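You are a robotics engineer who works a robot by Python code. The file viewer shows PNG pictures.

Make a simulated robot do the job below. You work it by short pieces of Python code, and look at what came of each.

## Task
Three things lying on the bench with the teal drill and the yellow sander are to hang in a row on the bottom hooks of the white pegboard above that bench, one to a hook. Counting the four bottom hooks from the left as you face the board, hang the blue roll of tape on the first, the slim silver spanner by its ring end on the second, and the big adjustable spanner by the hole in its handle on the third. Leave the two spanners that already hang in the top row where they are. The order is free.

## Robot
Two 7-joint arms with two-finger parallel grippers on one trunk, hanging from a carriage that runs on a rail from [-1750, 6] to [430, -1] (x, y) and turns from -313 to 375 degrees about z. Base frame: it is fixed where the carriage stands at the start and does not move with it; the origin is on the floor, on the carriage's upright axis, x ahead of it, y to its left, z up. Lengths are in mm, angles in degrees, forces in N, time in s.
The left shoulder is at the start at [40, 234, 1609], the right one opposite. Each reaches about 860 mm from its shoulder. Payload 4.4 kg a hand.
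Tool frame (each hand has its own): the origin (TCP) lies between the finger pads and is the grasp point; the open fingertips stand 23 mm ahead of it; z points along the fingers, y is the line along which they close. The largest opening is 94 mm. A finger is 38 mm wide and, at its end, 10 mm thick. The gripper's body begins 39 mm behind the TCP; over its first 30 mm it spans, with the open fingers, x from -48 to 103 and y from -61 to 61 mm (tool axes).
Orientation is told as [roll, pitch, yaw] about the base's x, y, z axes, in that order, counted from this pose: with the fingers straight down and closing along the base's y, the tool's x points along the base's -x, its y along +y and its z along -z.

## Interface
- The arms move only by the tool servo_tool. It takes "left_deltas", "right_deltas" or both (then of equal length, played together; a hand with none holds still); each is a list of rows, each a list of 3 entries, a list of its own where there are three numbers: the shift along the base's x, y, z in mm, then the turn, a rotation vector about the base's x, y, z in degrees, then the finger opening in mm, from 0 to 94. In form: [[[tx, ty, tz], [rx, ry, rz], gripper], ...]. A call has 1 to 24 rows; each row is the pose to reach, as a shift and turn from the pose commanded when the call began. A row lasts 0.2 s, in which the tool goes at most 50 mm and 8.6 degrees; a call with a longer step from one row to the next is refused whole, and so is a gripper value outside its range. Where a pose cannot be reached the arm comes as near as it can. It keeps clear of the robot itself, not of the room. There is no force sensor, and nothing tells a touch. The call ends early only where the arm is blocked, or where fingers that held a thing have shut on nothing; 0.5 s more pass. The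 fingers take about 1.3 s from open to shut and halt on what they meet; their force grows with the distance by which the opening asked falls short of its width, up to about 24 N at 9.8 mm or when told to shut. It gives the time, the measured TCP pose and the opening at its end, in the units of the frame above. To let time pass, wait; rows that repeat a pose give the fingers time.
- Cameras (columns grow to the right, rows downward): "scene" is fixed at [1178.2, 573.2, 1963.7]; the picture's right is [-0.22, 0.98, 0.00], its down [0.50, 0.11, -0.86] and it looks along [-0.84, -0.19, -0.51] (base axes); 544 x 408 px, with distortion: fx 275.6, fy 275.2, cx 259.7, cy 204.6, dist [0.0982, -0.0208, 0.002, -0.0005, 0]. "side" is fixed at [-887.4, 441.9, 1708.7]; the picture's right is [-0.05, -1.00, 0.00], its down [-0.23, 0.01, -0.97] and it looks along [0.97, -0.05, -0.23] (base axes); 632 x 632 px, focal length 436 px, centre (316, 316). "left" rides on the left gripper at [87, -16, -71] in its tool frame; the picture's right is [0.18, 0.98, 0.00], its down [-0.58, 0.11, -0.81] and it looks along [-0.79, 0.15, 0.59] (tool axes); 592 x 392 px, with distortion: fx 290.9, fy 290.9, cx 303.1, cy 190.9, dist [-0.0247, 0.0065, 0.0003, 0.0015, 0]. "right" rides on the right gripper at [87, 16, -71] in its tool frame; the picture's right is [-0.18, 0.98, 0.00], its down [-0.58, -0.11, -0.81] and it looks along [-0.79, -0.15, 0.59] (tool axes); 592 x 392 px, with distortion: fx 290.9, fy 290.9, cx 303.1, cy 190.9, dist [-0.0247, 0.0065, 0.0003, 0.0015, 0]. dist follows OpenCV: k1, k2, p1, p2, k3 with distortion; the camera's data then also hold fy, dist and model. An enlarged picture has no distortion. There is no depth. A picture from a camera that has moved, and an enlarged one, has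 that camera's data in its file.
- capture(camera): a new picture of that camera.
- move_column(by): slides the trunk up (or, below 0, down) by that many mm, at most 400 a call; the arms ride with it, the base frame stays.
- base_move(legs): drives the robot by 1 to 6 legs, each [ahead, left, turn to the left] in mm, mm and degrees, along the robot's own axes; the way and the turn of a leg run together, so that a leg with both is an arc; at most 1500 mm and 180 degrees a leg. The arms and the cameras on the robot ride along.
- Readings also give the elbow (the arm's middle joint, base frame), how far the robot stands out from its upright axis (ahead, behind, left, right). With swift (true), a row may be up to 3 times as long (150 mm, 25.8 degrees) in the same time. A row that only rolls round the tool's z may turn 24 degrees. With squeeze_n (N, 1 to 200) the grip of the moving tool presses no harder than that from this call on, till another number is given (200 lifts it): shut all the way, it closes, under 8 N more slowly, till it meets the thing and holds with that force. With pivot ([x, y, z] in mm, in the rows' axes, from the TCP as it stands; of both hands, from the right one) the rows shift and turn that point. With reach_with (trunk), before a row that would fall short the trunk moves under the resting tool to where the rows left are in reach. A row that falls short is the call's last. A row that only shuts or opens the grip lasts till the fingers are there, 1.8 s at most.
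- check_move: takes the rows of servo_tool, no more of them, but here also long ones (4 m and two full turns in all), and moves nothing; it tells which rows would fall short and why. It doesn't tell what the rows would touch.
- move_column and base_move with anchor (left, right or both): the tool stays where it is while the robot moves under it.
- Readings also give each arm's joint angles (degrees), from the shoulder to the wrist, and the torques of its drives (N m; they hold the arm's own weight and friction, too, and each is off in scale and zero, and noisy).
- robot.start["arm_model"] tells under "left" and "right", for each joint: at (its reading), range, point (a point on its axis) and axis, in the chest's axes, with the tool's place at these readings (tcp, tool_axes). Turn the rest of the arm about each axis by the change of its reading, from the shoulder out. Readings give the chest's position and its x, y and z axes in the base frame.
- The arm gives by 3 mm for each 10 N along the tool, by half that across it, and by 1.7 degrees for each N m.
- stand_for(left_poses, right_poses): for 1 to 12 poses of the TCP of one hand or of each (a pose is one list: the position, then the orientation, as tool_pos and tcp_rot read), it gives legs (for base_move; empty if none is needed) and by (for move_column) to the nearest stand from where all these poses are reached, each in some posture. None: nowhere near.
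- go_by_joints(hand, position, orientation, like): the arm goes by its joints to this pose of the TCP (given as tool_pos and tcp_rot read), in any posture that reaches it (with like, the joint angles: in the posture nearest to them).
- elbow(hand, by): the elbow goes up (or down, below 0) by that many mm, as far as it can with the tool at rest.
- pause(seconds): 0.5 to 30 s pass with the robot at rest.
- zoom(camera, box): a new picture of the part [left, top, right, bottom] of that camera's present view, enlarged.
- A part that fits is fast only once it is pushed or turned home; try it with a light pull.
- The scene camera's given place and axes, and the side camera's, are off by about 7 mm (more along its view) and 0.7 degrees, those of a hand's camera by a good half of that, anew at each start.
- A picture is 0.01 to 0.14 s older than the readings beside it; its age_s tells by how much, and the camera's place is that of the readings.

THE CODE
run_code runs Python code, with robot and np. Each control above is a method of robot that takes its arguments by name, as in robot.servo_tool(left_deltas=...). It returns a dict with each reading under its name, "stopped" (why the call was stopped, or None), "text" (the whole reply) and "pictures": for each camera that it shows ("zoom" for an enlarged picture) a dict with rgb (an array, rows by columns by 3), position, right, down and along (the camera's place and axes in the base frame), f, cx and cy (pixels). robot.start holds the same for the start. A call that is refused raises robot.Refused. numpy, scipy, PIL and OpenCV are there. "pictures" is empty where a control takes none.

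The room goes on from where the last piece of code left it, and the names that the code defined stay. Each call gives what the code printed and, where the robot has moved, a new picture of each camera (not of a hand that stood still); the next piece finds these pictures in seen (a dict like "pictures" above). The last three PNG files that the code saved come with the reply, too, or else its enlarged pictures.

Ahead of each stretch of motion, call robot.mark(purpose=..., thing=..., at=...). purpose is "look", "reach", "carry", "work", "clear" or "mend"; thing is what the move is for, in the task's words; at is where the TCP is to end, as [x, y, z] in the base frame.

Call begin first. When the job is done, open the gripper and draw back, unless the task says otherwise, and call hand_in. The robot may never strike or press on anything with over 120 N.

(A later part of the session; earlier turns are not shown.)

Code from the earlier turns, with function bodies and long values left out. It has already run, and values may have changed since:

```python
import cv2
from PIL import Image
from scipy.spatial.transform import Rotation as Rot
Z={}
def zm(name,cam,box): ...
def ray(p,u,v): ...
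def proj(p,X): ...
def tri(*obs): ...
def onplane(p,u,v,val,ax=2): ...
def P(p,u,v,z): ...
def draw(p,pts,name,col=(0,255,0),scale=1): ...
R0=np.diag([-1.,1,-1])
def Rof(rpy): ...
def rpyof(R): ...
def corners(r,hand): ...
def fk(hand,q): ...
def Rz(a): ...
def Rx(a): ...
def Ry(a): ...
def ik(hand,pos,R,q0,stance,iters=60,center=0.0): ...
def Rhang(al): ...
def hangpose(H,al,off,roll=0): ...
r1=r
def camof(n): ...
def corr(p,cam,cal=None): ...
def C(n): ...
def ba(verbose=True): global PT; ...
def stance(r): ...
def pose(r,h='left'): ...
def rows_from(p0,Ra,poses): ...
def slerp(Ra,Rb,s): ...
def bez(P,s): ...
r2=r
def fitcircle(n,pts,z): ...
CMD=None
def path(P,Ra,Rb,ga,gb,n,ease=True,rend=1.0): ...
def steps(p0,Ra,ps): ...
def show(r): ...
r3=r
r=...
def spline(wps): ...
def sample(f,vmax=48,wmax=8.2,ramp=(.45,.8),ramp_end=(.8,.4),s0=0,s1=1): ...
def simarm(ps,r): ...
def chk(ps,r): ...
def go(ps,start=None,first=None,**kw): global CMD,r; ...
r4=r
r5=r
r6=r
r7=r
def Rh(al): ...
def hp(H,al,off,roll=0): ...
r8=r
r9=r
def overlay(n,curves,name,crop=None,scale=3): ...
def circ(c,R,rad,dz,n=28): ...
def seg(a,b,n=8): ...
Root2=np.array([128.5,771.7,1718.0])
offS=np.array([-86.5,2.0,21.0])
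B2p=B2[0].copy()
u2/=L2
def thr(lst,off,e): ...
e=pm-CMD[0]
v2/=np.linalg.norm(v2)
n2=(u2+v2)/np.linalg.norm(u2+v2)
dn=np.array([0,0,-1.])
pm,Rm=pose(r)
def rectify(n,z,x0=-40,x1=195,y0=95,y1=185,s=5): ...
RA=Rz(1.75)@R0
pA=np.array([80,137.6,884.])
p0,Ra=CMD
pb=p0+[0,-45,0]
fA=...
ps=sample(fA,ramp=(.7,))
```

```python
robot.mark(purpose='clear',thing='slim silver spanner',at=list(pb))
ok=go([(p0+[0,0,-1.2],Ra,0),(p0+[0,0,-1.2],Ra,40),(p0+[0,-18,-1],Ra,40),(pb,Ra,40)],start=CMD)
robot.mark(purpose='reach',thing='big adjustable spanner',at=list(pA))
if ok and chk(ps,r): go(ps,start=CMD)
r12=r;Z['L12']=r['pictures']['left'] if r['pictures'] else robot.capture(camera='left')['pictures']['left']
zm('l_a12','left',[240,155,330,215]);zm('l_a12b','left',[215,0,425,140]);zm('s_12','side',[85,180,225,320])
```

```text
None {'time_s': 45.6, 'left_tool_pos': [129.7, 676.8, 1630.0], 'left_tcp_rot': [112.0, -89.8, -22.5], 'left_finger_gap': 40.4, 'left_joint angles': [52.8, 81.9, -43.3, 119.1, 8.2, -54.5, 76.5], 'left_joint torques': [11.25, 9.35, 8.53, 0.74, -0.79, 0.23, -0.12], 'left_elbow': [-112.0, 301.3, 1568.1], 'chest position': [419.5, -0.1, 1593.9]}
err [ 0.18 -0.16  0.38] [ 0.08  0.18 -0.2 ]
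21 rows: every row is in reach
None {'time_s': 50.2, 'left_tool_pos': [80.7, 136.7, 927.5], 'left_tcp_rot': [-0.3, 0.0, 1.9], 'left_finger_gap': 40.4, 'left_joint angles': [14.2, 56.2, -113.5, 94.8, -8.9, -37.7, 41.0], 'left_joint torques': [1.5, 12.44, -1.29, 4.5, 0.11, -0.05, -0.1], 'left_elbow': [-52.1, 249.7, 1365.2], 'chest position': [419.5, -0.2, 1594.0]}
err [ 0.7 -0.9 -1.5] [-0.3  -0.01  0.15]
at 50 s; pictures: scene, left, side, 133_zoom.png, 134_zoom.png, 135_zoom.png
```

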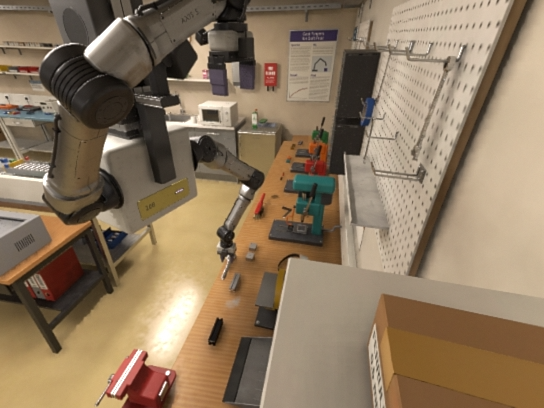

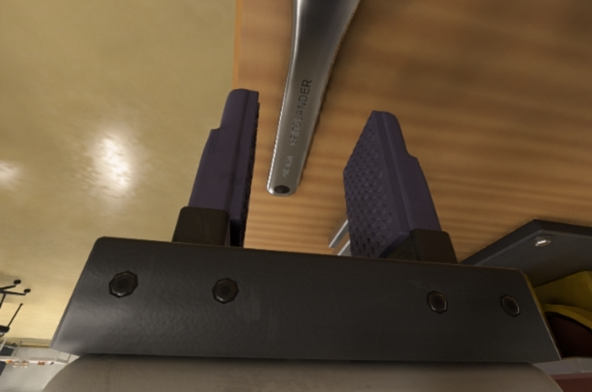

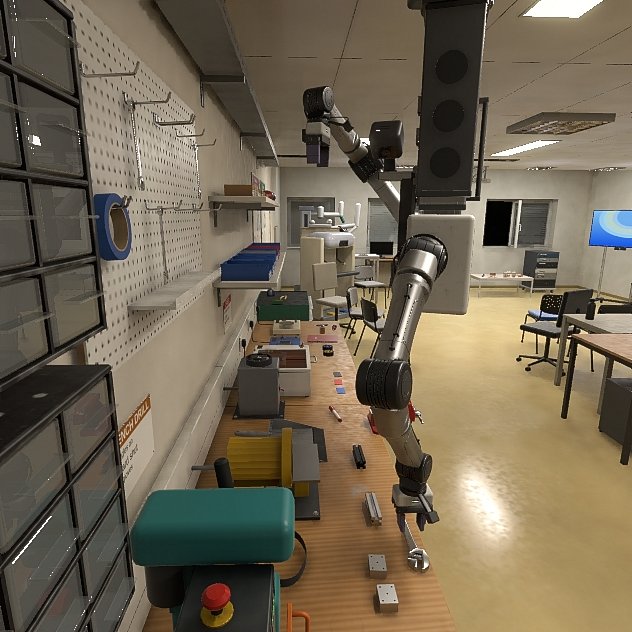

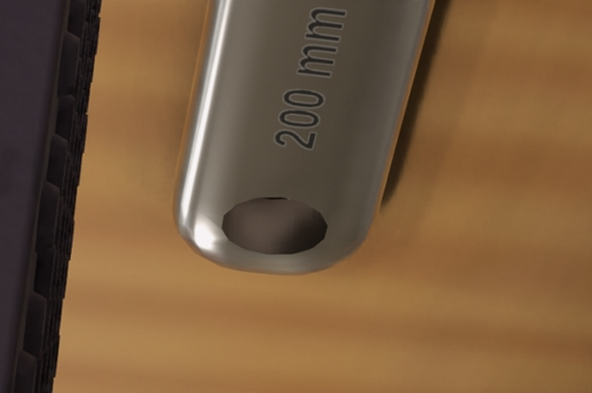

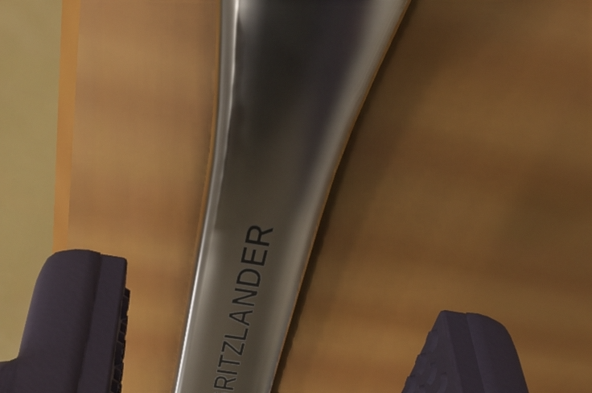

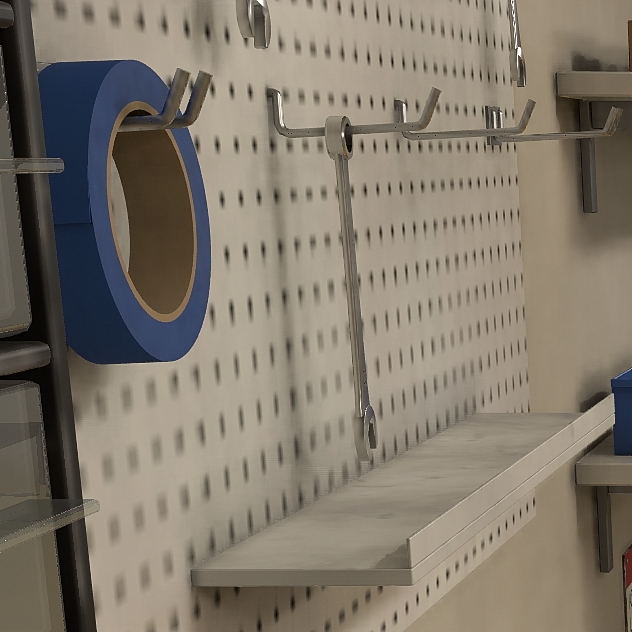

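```python
pm,Rm=pose(r)
for a,b in [((221,20),(400,20)),((219,80),(369,80)),((213,140),(346,140)),((204,200),(327,200)),((195,260),(310,260)),((185,320),(293,320)),((174,385),(276,385))]:
    A=onplane(C('l_a12b'),*a,867);B=onplane(C('l_a12b'),*b,868);print(Rm.T@(A-pm),Rm.T@(B-pm))
A=onplane(C('l_a12'),176,190,865);B=onplane(C('l_a12'),380,205,866);print(Rm.T@(A-pm),Rm.T@(B-pm))
H=onplane(C('l_a12'),275,226,868.6);print('hole',H,Rm.T@(H-pm),tri((C('l_a12'),275,226),(C('s_adj'),187,76),(C('c_adj'),202,353)))
print('ID',np.linalg.norm(onplane(C('l_a12'),222,222,868.6)-onplane(C('l_a12'),328,231,868.6)))
```

```text
[ 32.75 -12.28  60.57] [38.09 12.39 59.44]
[ 24.62 -11.21  60.56] [29.46 10.66 59.44]
[ 15.35 -10.64  60.56] [20.02  9.96 59.45]
[  4.75 -10.48  60.56] [ 9.45  9.82 59.45]
[ -7.35 -10.31  60.55] [-2.54 10.02 59.45]
[-21.34 -10.31  60.55] [-16.37  10.25  59.45]
[-39.13 -10.33  60.55] [-33.89  10.83  59.44]
[-88.86 -11.13  62.56] [-85.8   11.48  61.44]
hole [169.17 139.44 868.6 ] [-88.51   0.11  58.9 ] (array([169.66, 139.75, 868.23]), [0.2, 0.2, 0.1])
ID 11.836227647370157
at 50 s; pictures: none, as the robot has not moved
```

```python
p0,Ra=CMD
tg=p0+[0,-.2,-43.8]
ps=[(p0+[0,0,-18],Ra,40),(p0+[0,-.2,-36],Ra,40),(tg,Ra,40),(tg,Ra,0)]
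if chk(ps,r): go(ps,start=CMD)
r13=r
zm('l_13','left',[240,180,360,260]);zm('l_13b','left',[215,0,425,140]);zm('c_13','scene',[203,242,255,281])
```

```text
4 rows: every row is in reach
None {'time_s': 52.1, 'left_tool_pos': [81.5, 137.6, 883.6], 'left_tcp_rot': [-0.4, 0.0, 2.0], 'left_finger_gap': 21.3, 'left_joint angles': [11.7, 50.5, -111.6, 84.1, -9.2, -32.8, 42.5], 'left_joint torques': [1.27, 10.59, -0.96, 3.19, -0.08, -0.12, -0.06], 'left_elbow': [-30.7, 241.4, 1335.6], 'chest position': [419.4, -0.2, 1594.0]}
err [ 1.5  0.2 -1.6] [-0.4  -0.01  0.25]
at 52 s; pictures: scene, left, side, 139_zoom.png, 140_zoom.png, 141_zoom.png
```

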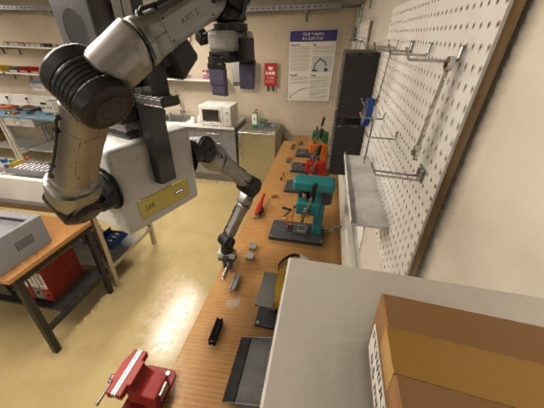

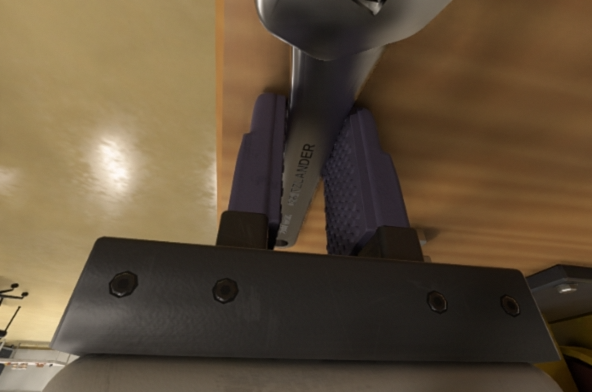

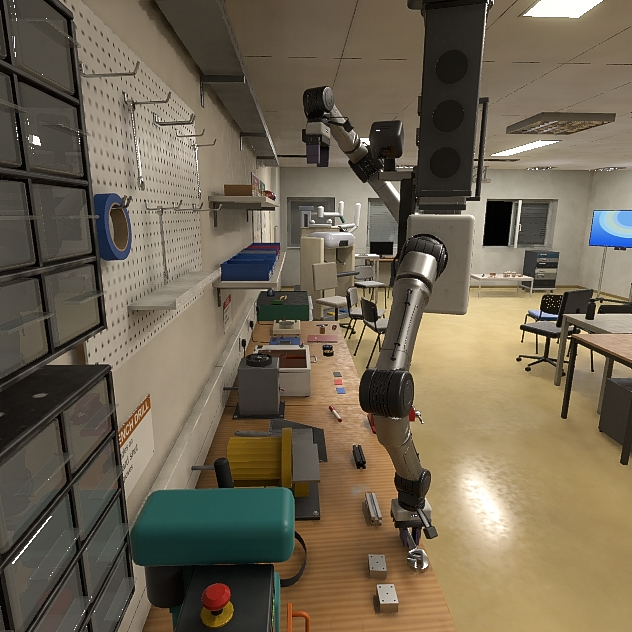

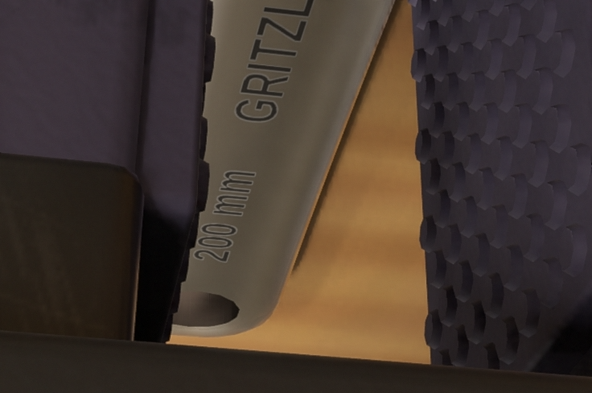

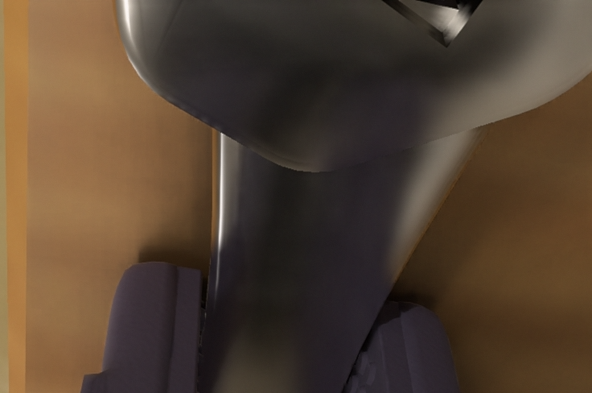

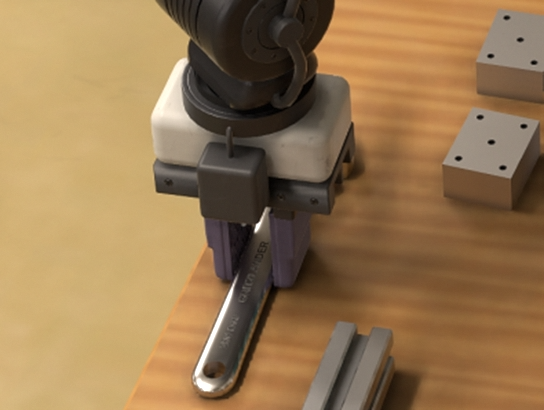

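```python
pm,Rm=pose(r)
print('hole top',Rm.T@(onplane(C('c_13'),214,369,868.5)-pm),Rm.T@(onplane(C('l_13'),195,309,868.5)-pm))
offA=np.array([-88,-.5,19.3]);T3=PT['h3'];B3p=np.array([356.1,701.4,1721.7]);Root3=np.array([356.4,770.5,1717.6])
u3=(T3-B3p)/np.linalg.norm(T3-B3p);v3=(Root3-B3p)/np.linalg.norm(Root3-B3p);n3=(u3+v3)/np.linalg.norm(u3+v3)
pre=hp(T3+u3*17,54,offA)
p0,Ra=CMD;pl=p0+[0,8,55]
fC=spline([(pl,Ra,0),([90,230,1040],slerp(Ra,pre[1],.15),0),([170,440,1230],slerp(Ra,pre[1],.6),0),([270,545,1450],slerp(Ra,pre[1],.95),0),(pre[0]+[0,-30,-22],pre[1],0),pre])
ps=sample(fC,vmax=45);th=[hp(T3-u3*8,52,offA),hp(B3p,32,offA),hp(B3p+v3*14,15,offA)]
simarm(ps+th,r);chk(ps+th,r);print(len(ps))
```

```text
hole top [-87.45   0.44  15.1 ] [-89.    -0.27  15.1 ]
1 [ 81. 158. 956.] [  16.   61. -113.  101.   -7.  -39.   39.] 0 34 [ -68.  262. 1390.]
3 [  87.  209. 1017.] [  22.   70. -111.  112.   -3.  -40.   40.] 0 32 [ -96.  272. 1445.]
5 [  99.  271. 1078.] [  29.   78. -107.  121.    4.  -40.   41.] 0 23 [-115.  273. 1496.]
7 [ 121.  338. 1132.] [  36.   82. -102.  126.   15.  -42.   43.] 0 18 [-122.  274. 1525.]
9 [ 149.  402. 1186.] [ 43.  83. -95. 129.  25. -47.  48.] 0 15 [-121.  280. 1538.]
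11 [ 179.  454. 1251.] [ 50.  83. -89. 133.  33. -56.  55.] 0 11 [-116.  292. 1544.]
13 [ 212.  497. 1321.] [ 58.  79. -82. 134.  42. -67.  61.] 0 10 [-102.  316. 1544.]
15 [ 247.  530. 1395.] [ 66.  73. -75. 134.  49. -80.  69.] 0 10 [ -76.  352. 1545.]
17 [ 280.  549. 1475.] [ 75.  65. -69. 131.  55. -93.  76.] 0 13 [ -40.  392. 1557.]
19 [ 314.  555. 1556.] [  84.   57.  -65.  126.   63. -103.   76.] 0 12 [   4.  428. 1584.]
21 [ 345.  561. 1639.] [  94.   49.  -63.  118.   69. -111.   76.] 0 4 [  51.  453. 1625.]
23 [ 355.  587. 1710.] [ 101.   43.  -62.  106.   70. -114.   70.] 0 1 [  82.  460. 1663.]
25 [ 355.  615. 1693.] [  99.   44.  -63.  104.   65. -110.   67.] 0 5 [  79.  462. 1652.]
27 [ 355.  674. 1641.] [ 89.  50. -74. 114.  22. -88.  74.] 0 27 [  46.  452. 1598.]
27 rows: every row is in reach
24
at 52 s; pictures: scene, side
```

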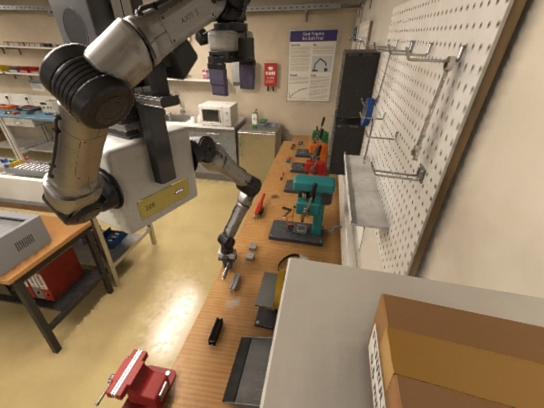

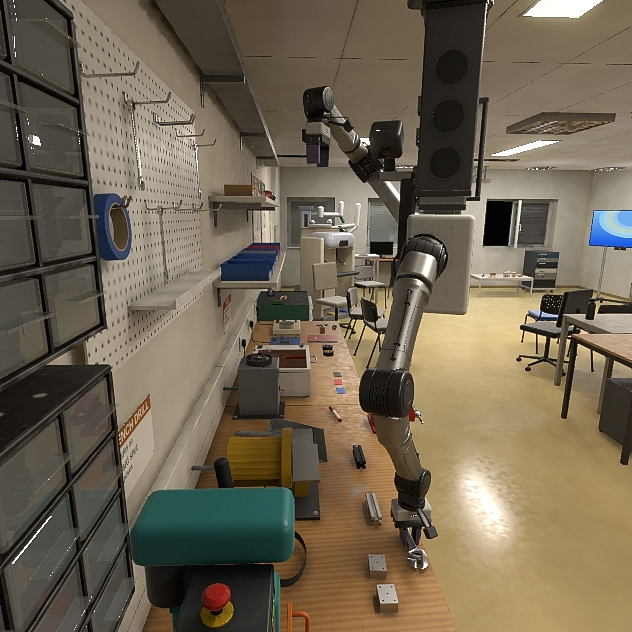

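```python
robot.mark(purpose='carry',thing='big adjustable spanner',at=[355,674,1640])
go([(p0+[0,0,10],Ra,0),(p0+[0,2,32],Ra,0),(pl,Ra,0)],start=CMD)
zm('l_14','left',[240,180,360,260]);zm('l_14b','left',[215,0,425,140])
```

```text
None {'time_s': 53.3, 'left_tool_pos': [81.4, 143.8, 940.5], 'left_tcp_rot': [-0.4, -0.1, 2.0], 'left_finger_gap': 21.3, 'left_joint angles': [16.0, 57.8, -114.2, 97.5, -7.5, -38.3, 39.6], 'left_joint torques': [0.36, 11.53, -0.98, 4.52, -0.06, -0.03, -0.06], 'left_elbow': [-58.5, 258.4, 1375.9], 'chest position': [419.5, -0.2, 1594.2]}
err [ 1.4 -1.6  0.3] [-0.4  -0.11  0.25]
at 53 s; pictures: scene, left, side, 146_zoom.png, 147_zoom.png
```

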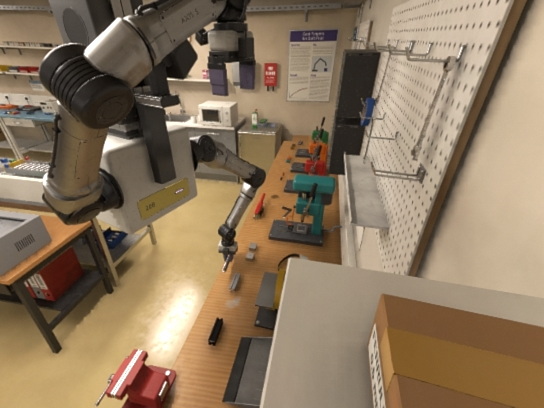

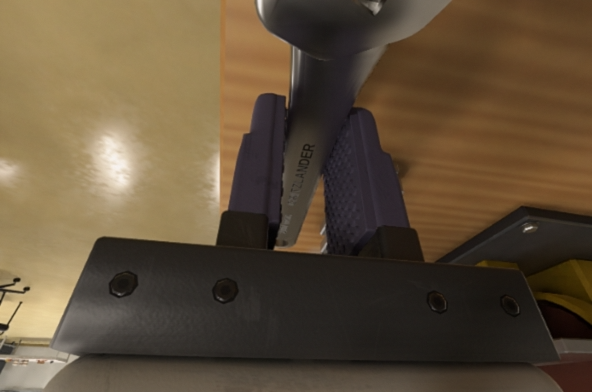

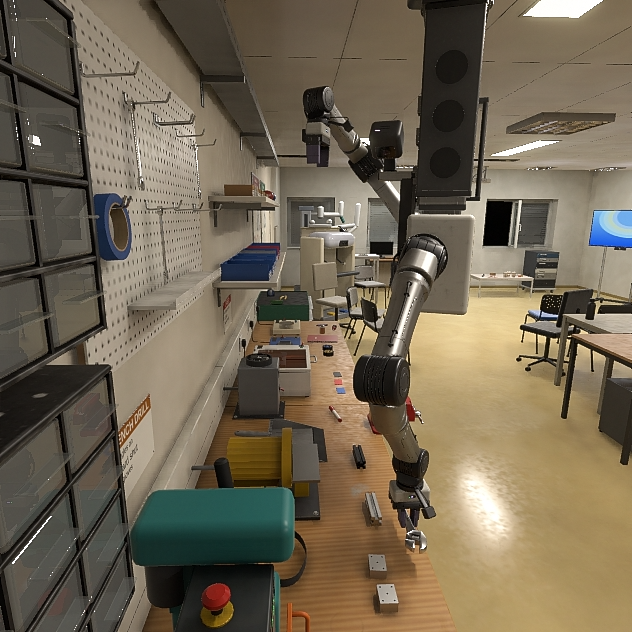

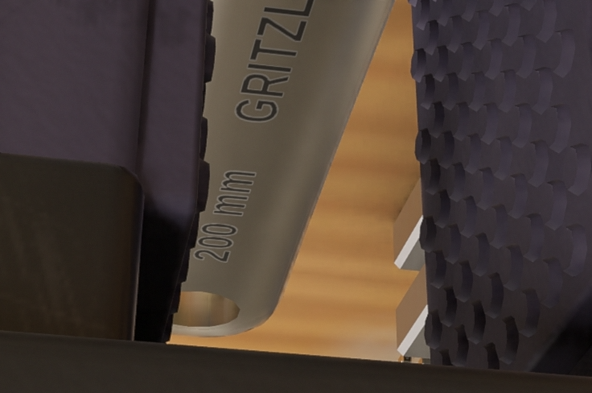

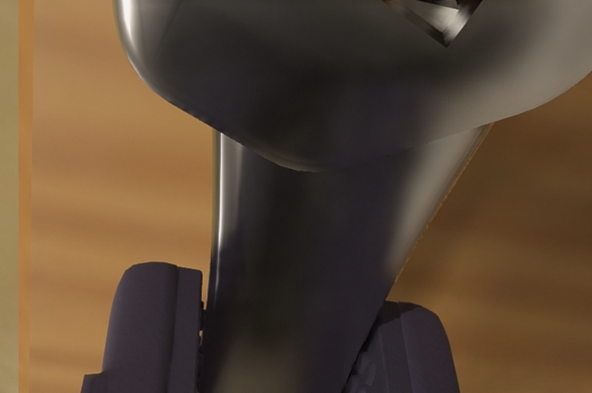

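```python
pre=hp(T3+u3*15,52,offA);p0,Ra=CMD
fC=spline([(p0,Ra,0),([90,230,1040],slerp(Ra,pre[1],.15),0),([170,440,1230],slerp(Ra,pre[1],.6),0),([270,545,1450],slerp(Ra,pre[1],.95),0),(pre[0]+[0,-30,-21],pre[1],0),pre])
ps=sample(fC,vmax=46)
if chk(ps,r): go(ps,start=CMD)
r15=r
zm('s_15','side',[180,178,232,230]);zm('c_15','scene',[340,108,396,150]);zm('r_15','right',[500,172,590,232])
```

```text
24 rows: every row is in reach
None {'time_s': 58.6, 'left_tool_pos': [356.7, 604.4, 1713.6], 'left_tcp_rot': [-0.1, -37.7, 89.3], 'left_finger_gap': 21.3, 'left_joint angles': [111.2, 45.3, -76.9, 103.0, 73.8, -103.7, 69.8], 'left_joint torques': [19.14, -3.08, 8.45, -2.31, -0.88, 0.29, -0.12], 'left_elbow': [63.7, 440.7, 1700.8], 'chest position': [419.5, -0.3, 1593.8]}
err [ 1.89 -0.37 -0.23] [-0.3  -0.08 -0.46]
at 59 s; pictures: scene, left, side, 151_zoom.png, 152_zoom.png, 153_zoom.png
```

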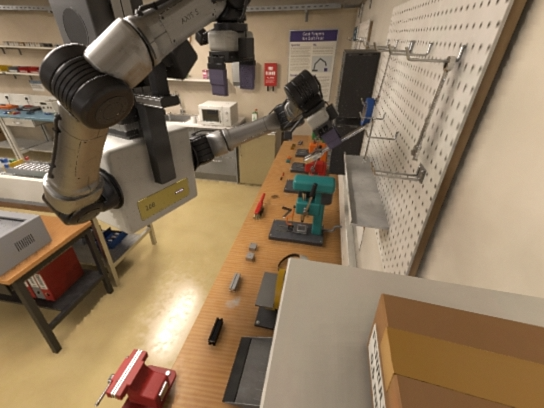

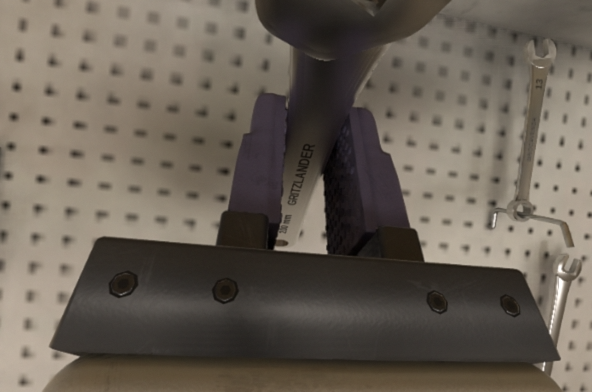

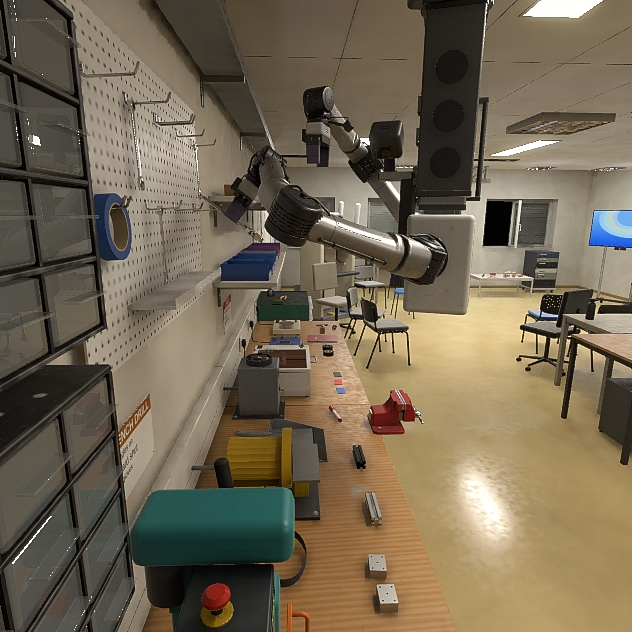

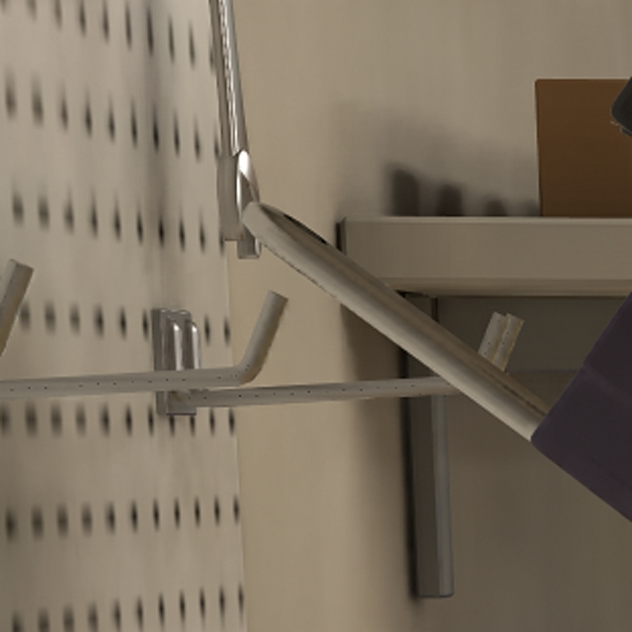

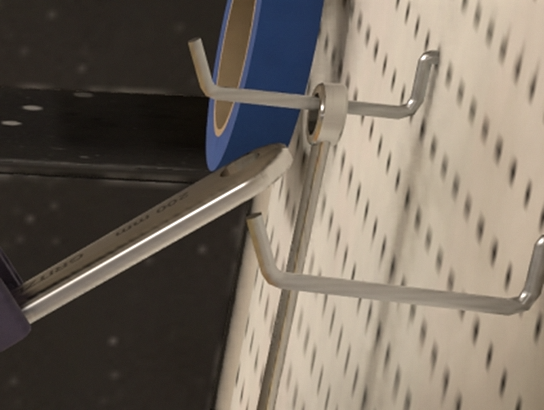

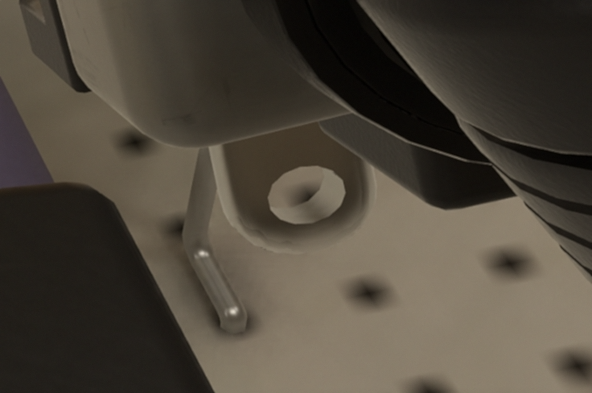

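```python
pm,Rm=pose(r)
offs=[]
for a,b in [((268,317),(232,311)),((238,260),(202,254))]:
    X=onplane(C('r_h3'),*a,769,1);offs.append(proj(C('r_15'),X)-b)
dR=np.mean(offs,0)+(proj(C('r_h3'),T3)-[300,147]);print(offs,dR)
tip=tri((C('s_15'),280,295),(C('c_15'),253.5,215));print('tip',tip,T3)
dS_=proj(C('s_15'),T3)-[280,295];dC=proj(C('c_15'),T3)-[253.5,215];print(dS_,dC)
for obs in [[(C('s_15'),*(np.array([299,228])+dS_)),(C('c_15'),*(np.array([240,164])+dC))],[(C('s_15'),*(np.array([299,228])+dS_)),(C('c_15'),*(np.array([240,164])+dC)),(C('r_15'),*(np.array([306.5,195])+dR))]]:
    H=tri(*obs);print(H,Rm.T@(H[0]-pm))
zm('l_15','left',[240,180,360,260])
cR=pm+Rm@offA;print('model centre',cR,'want',T3+u3*15)
cur=[circ(cR,Rm,5.9,-4.2),seg(T3,B3p),seg(B3p,Root3)]
overlay('s_15',cur,'a.png',(200,180,420,400),3);overlay('c_15',cur,'b.png',(170,130,330,300),4);overlay('l_15',cur,'c.png',(130,200,350,380))
```

```text
[array([-12.52,  -4.95]), array([-13.53,  -7.  ])] [-12.88  -6.  ]
tip (array([ 356.06,  692.56, 1739.67]), [0.3, 0.3]) [ 355.89  692.65 1739.36]
[-1.41  0.43] [-0.36  1.93]
(array([ 354.06,  687.02, 1753.62]), [0.5, 0.5]) [-89.81   3.68  18.83]
(array([ 356.12,  687.08, 1753.84]), [0.7, 0.6, 0.2]) [-90.01   1.63  18.71]
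model centre [ 358.23  685.82 1752.14] want [ 355.74  685.99 1752.8 ]
at 59 s; pictures: a.png, b.png, c.png
```

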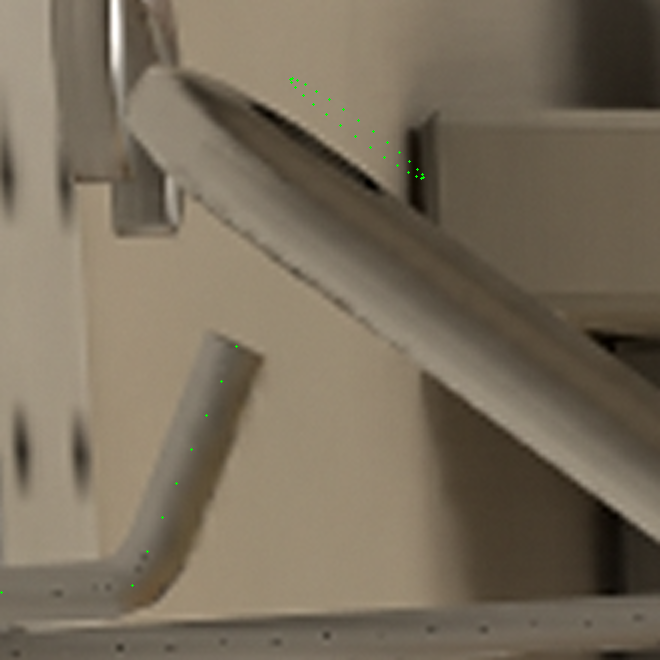

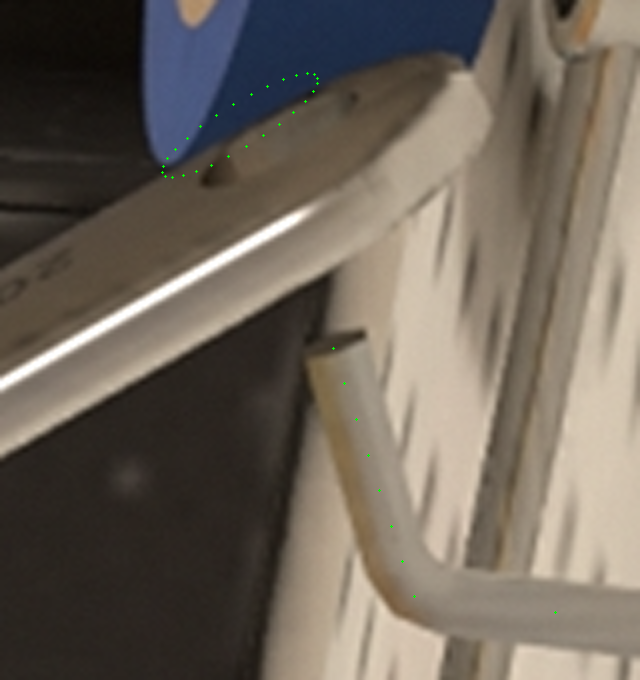

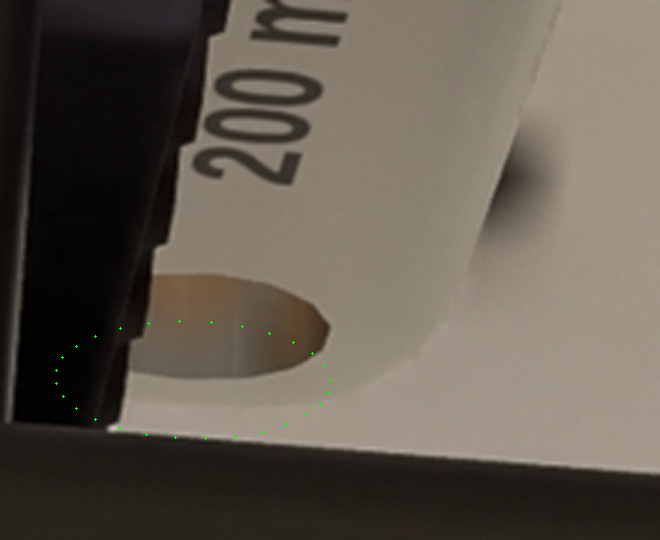

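```python
def rel(p,rr):
    pm,Rm=pose(rr);M=np.array([p['right'],p['down'],p['along']]).T
    return Rm.T@(p['position']-pm),Rm.T@M
ref=rel(Z['L1'],r1)
for n,rr in [('L1',r1),('l_h2',r1),('l_b1',r2),('L3',r3),('L4',r4),('l_t5',r5),('L6',r6),('L7',r7),('L8',r8),('L9',r9),('l_9',r9),('l_a12',r12),('l_13',r13),('l_15',r15)]:
    t,M=rel(Z[n],rr);print(n,t,Rot.from_matrix(M@ref[1].T).as_rotvec(degrees=True))
print(r15['pictures'].keys(),seen['left']['position'],Z['l_15']['position'])
cap=robot.capture(camera='left');print(cap['text'],cap['pictures']['left']['position'])
zm('s_15b','side',[180,178,232,230]);zm('c_15b','scene',[340,108,396,150]);zm('r_15b','right',[500,172,590,232])
```

```text
L1 [ 86.44 -16.02 -71.02] [-0.  0. -0.]
l_h2 [ 86.44 -16.02 -71.02] [-0.  0. -0.]
l_b1 [ 89.69 -16.26 -72.25] [ 0.2  -0.27 -0.13]
L3 [ 85.8  -15.13 -71.87] [-0.01 -0.02 -0.07]
L4 [ 86.84 -16.78 -70.91] [-0.01 -0.07 -0.15]
l_t5 [ 86.65 -15.18 -71.62] [-0.   -0.16 -0.17]
L6 [ 86.99 -15.87 -72.29] [ 0.08 -0.04 -0.16]
L7 [ 86.39 -18.4  -70.41] [-0.03  0.05 -0.22]
L8 [ 83.69 -24.53  45.27] [-0.03  0.05 -0.22]
L9 [ 660.1  -320.03  286.3 ] [-21.61  31.97 -69.4 ]
l_9 [ 85.34 -14.34 -71.17] [ 0.01 -0.02 -0.05]
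l_a12 [ 87.16 -15.89 -71.52] [ 0.01 -0.28 -0.13]
l_13 [ 85.78 -15.72 -72.89] [-0.04 -0.15  0.08]
l_15 [ 85.58 -16.58 -70.28] [-0.08 -0.03 -0.14]
dict_keys([]) [ 371.8  493.5 1716.9] [ 371.8  493.5 1716.9]
taken [ 371.8  493.5 1716.9]
at 59 s; pictures: 157_zoom.png, 158_zoom.png, 159_zoom.png
```

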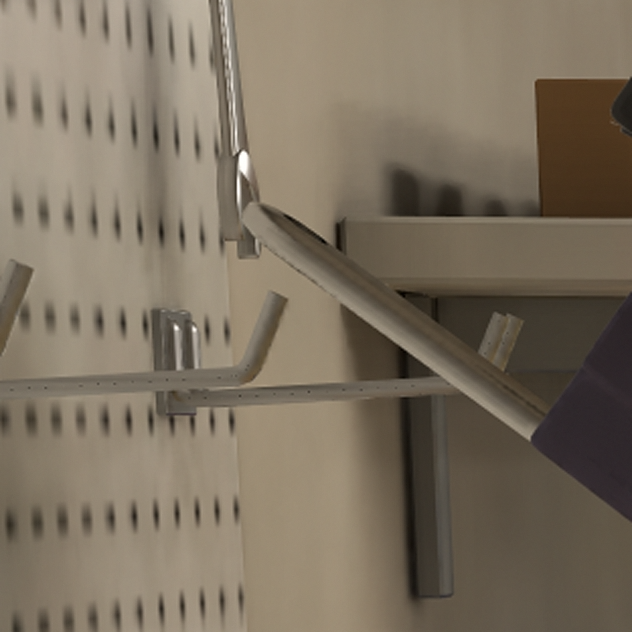

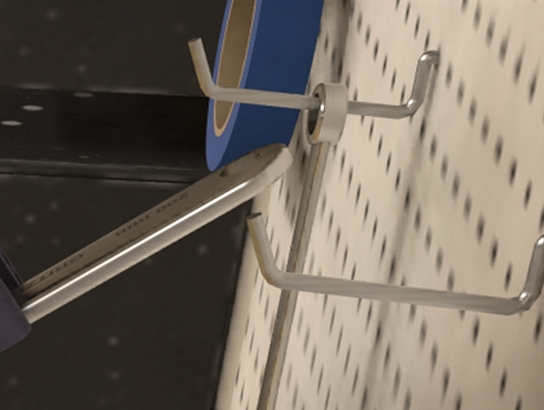

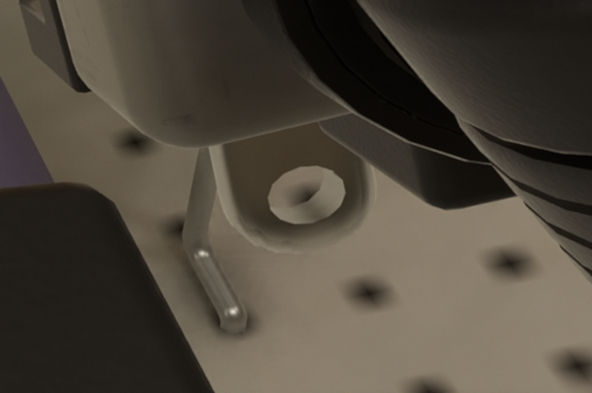

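```python
def holeA(sv,cv,rv,sn,cn,rn):
    obs=[(C(sn),*(np.array(sv)+dS_)),(C(cn),*(np.array(cv)+dC))]
    if rv is not None: obs.append((C('r_15'),*(np.array(rv)+dR)))
    return tri(*obs)
H=holeA([299,228],[240,164],[306.5,195],'s_15','c_15','r_15')[0]
offC=CMD[1].T@(H-CMD[0])+[0,0,4.1];print(offC)
z3=np.zeros(3)
ps=thr([(T3+u3*8,52,0,0),(T3+u3*4.5,52,0,0)],offC,z3)
if chk(ps,r): go(ps,start=CMD)
```

```text
[-89.5   -0.87  23.25]
2 rows: every row is in reach
None {'time_s': 59.4, 'left_tool_pos': [355.7, 606.1, 1706.4], 'left_tcp_rot': [-0.1, -37.7, 89.8], 'left_finger_gap': 21.3, 'left_joint angles': [110.4, 45.7, -77.1, 103.7, 73.2, -103.4, 70.6], 'left_joint torques': [19.45, -3.0, 8.22, -2.24, -0.88, 0.24, -0.12], 'left_elbow': [64.8, 444.2, 1699.4], 'chest position': [419.5, -0.3, 1593.8]}
err [ 1.17  0.28 -0.21] [-0.3  -0.08  0.04]
at 59 s; pictures: scene, left, side
```

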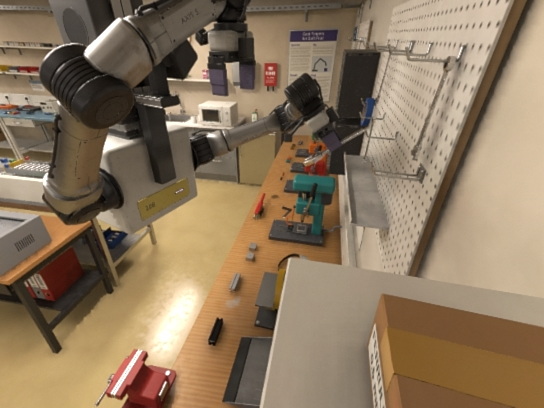

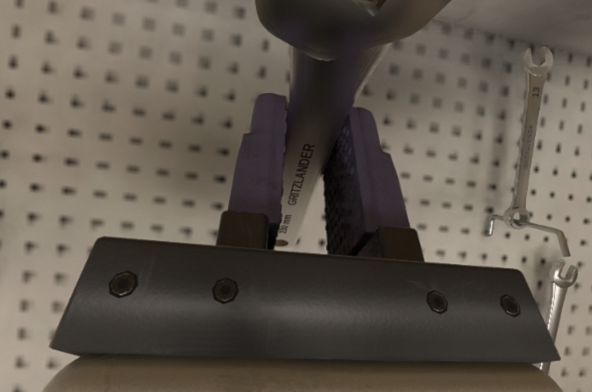

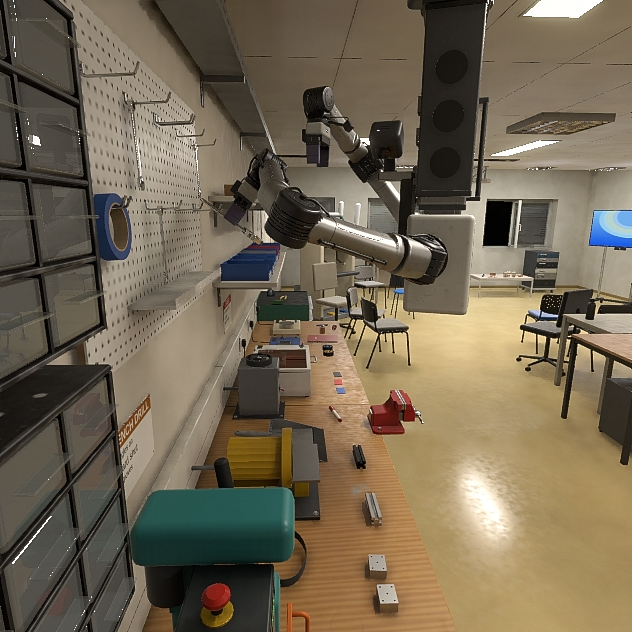

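```python
zm('s_16','side',[180,178,232,230]);zm('c_16','scene',[340,108,396,150]);zm('r_16','right',[500,172,590,232])
def settled():
    p=robot.capture(camera='left')['pictures']['left'];M=np.array([p['right'],p['down'],p['along']]).T
    R=Rot.from_matrix(M@ref[1].T).as_matrix();return p['position']-R@ref[0],R
ps_,Rs_=settled();print('settled-cmd',ps_-CMD[0],Rot.from_matrix(Rs_@CMD[1].T).as_rotvec(degrees=True))
cR=CMD[0]+CMD[1]@offC
cur=[circ(cR,CMD[1],5.9,-4.1),seg(T3,B3p),seg(B3p,Root3)]
for n,d in(('s_16',dS_),('c_16',dC),('r_16',dR)):
    Z[n+'x']=dict(Z[n],cx=Z[n]['cx']-d[0],cy=Z[n]['cy']-d[1])
print(Z['r_16']['position'],Z['r_15']['position'])
overlay('s_16x',cur,'a.png',(200,200,420,420),3);overlay('c_16x',cur,'b.png',(180,140,340,310),4);overlay('r_16x',cur,'c.png',(160,100,400,345))
```

```text
settled-cmd [ 1.16  0.54 -0.81] [-0.27 -0.08  0.19]
[ 473.8  288.4 1951.3] [ 473.9  288.4 1951.3]
at 59 s; pictures: a.png, b.png, c.png
```

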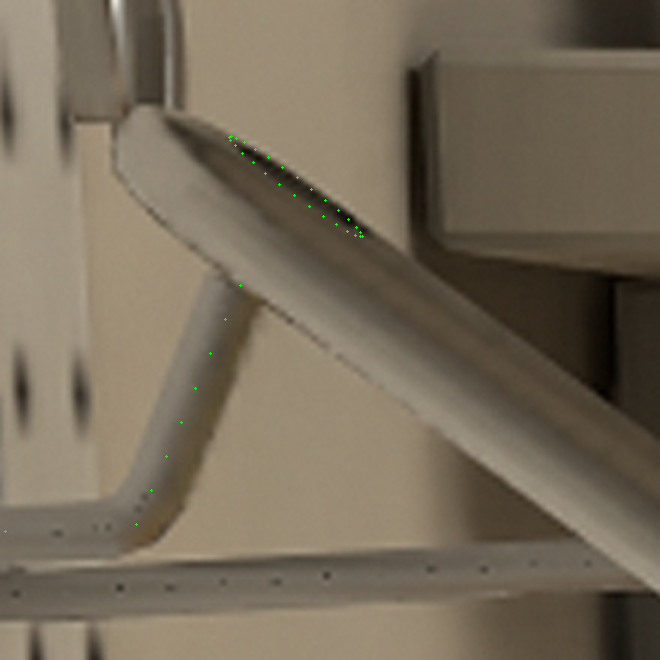

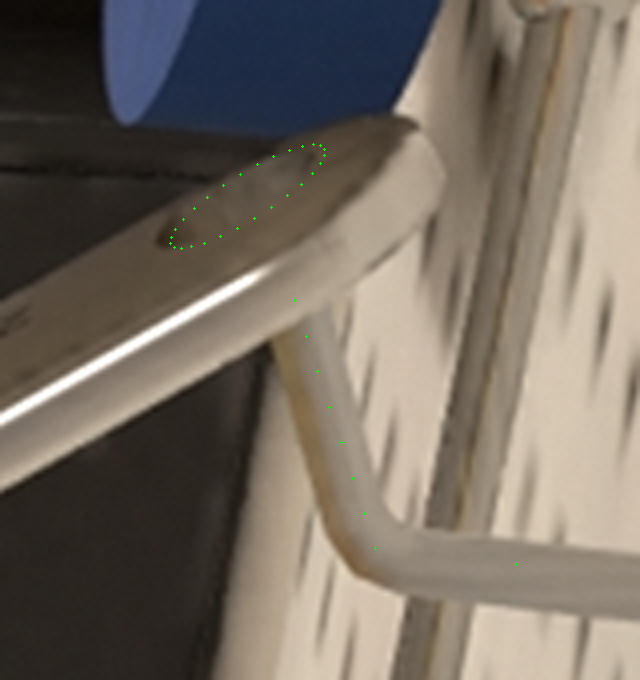

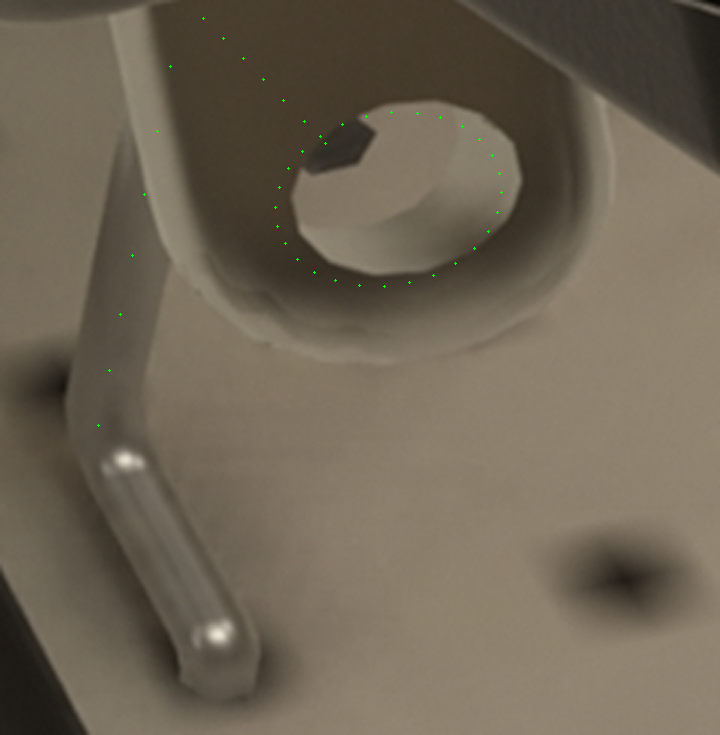

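```python
offC=offC+CMD[1].T@np.array([-.5,-.6,0]);print(offC)
ps=thr([(T3+u3*0,52,0,0),(T3-u3*5,51,0,0),(T3-u3*10,49,0,0)],offC,z3)
if chk(ps,r): go(ps,start=CMD)
```

```text
[-89.02  -0.37  22.88]
3 rows: every row is in reach
None {'time_s': 60.5, 'left_tool_pos': [356.8, 615.4, 1687.5], 'left_tcp_rot': [-0.2, -40.7, 89.8], 'left_finger_gap': 21.3, 'left_joint angles': [108.5, 46.7, -78.0, 105.7, 69.1, -100.8, 71.4], 'left_joint torques': [19.69, -2.88, 8.49, -1.98, -0.83, 0.21, -0.07], 'left_elbow': [61.3, 442.4, 1692.1], 'chest position': [419.5, -0.3, 1593.8]}
err [ 1.61  0.5  -1.76] [-0.3  -0.15 -0.03]
at 60 s; pictures: scene, left, side
```

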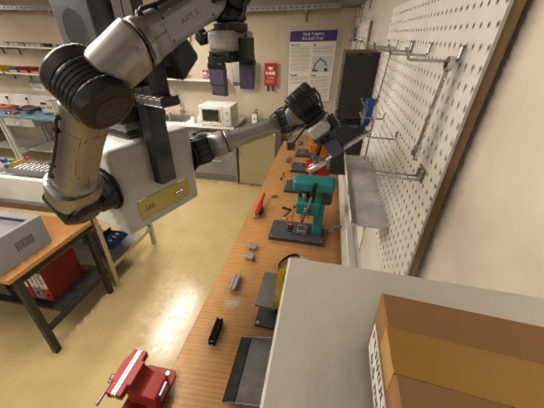

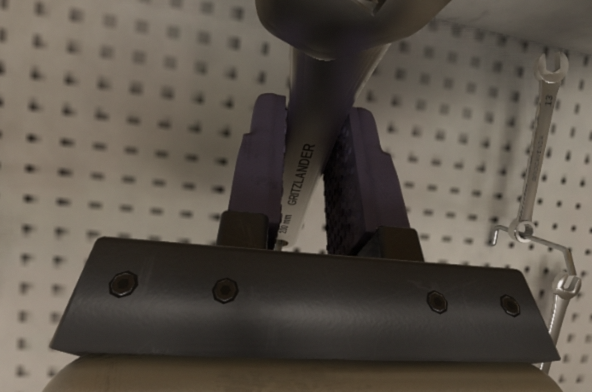

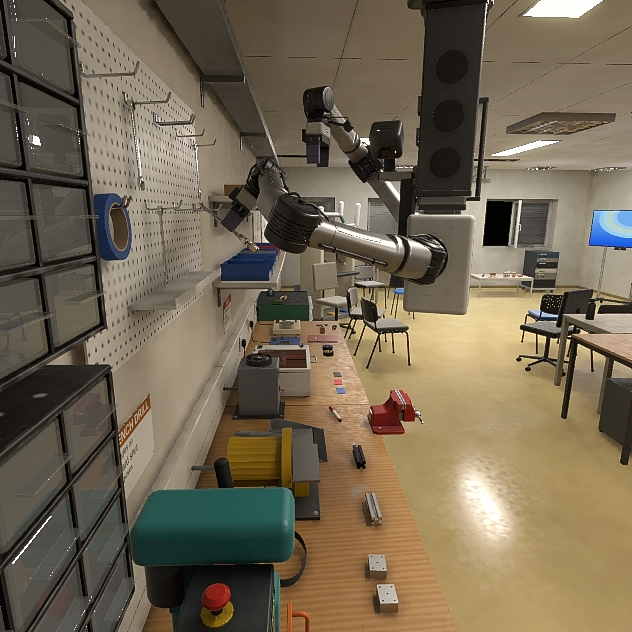

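```python
def look3(k,crops):
    zm('s_%d'%k,'side',[180,178,232,230]);zm('c_%d'%k,'scene',[340,108,396,150]);zm('r_%d'%k,'right',[500,172,590,232])
    ps_,Rs_=settled();print('settled-cmd',ps_-CMD[0],Rot.from_matrix(Rs_@CMD[1].T).as_rotvec(degrees=True))
    cR=CMD[0]+CMD[1]@offC;cur=[circ(cR,CMD[1],5.9,-4.1),seg(T3,B3p),seg(B3p,Root3)]
    for n,d,cr,f,s in(('s_%d'%k,dS_,crops[0],'a.png',3),('c_%d'%k,dC,crops[1],'b.png',4),('r_%d'%k,dR,crops[2],'c.png',3)):
        Z[n+'x']=dict(Z[n],cx=Z[n]['cx']-d[0],cy=Z[n]['cy']-d[1]);overlay(n+'x',cur,f,cr,s)
look3(17,[(180,230,400,450),(190,170,350,340),(140,60,380,305)])
```

```text
settled-cmd [0.55 0.19 0.45] [-0.27 -0.25  0.15]
at 60 s; pictures: a.png, b.png, c.png
```

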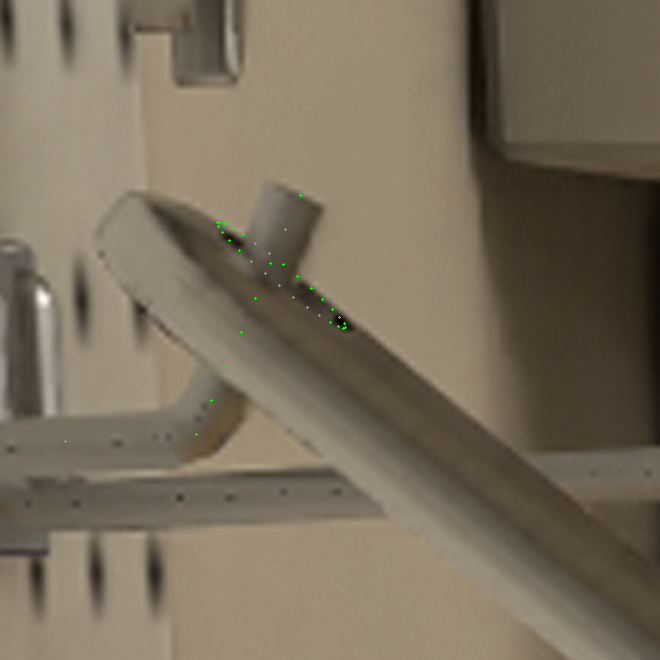

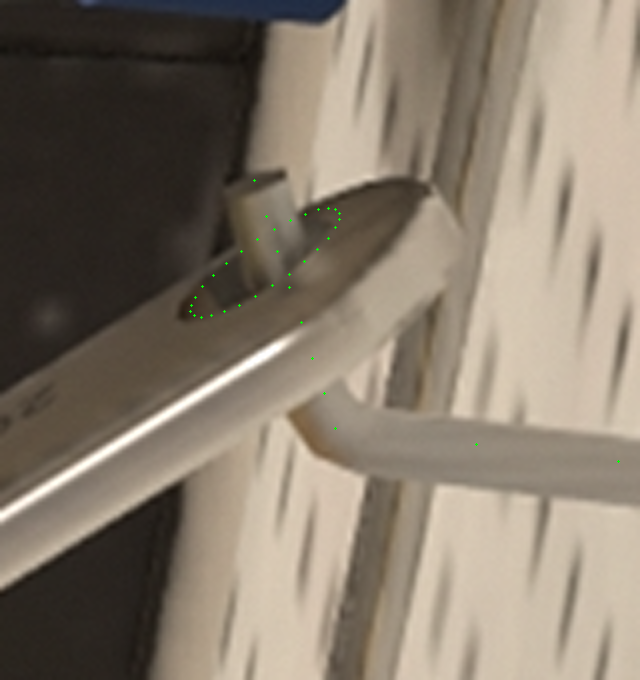

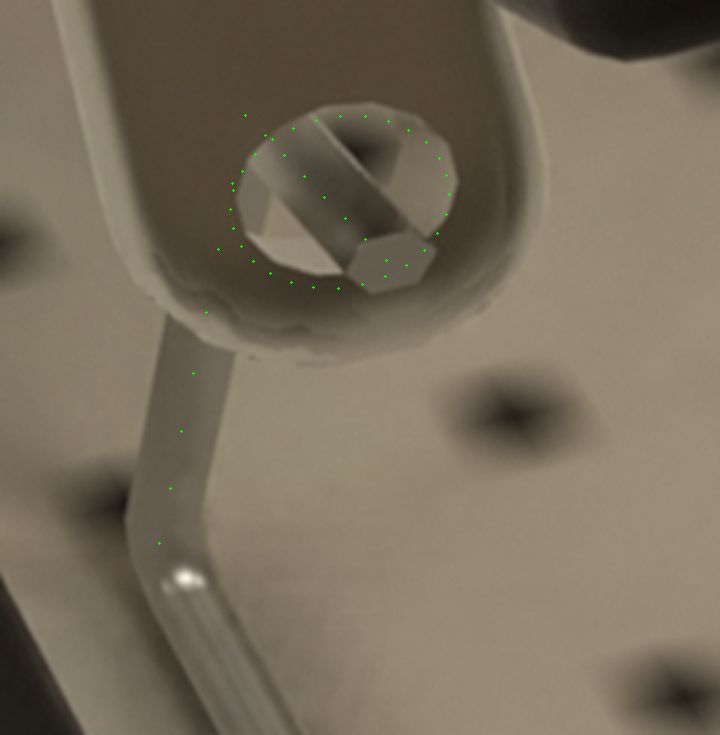

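```python
offC=offC+[.6,0,0]
ps=thr([(B3p+u3*6.5,45,0,0),(B3p+u3*3.2+n3*.6,40,0,0),(B3p+n3*1.5,33,0,0),(B3p+v3*3.2+n3*.6,26,0,0),(B3p+v3*7,20,0,0),(B3p+v3*11,16.5,0,0),(B3p+v3*14.5,15,0,0)],offC,z3)
if chk(ps,r): go(ps,start=CMD)
```

```text
7 rows: every row is in reach
None {'time_s': 62.3, 'left_tool_pos': [357.7, 671.7, 1640.1], 'left_tcp_rot': [-0.3, -74.7, 90.0], 'left_finger_gap': 21.3, 'left_joint angles': [99.9, 50.8, -87.6, 114.0, 25.9, -84.8, 81.8], 'left_joint torques': [20.22, -1.36, 9.69, -0.43, -1.28, 0.29, -0.08], 'left_elbow': [39.5, 444.8, 1641.4], 'chest position': [419.0, -1.4, 1594.9]}
err [ 2.15  0.81 -1.25] [-0.3  -0.08  0.01]
at 62 s; pictures: scene, left, side
```

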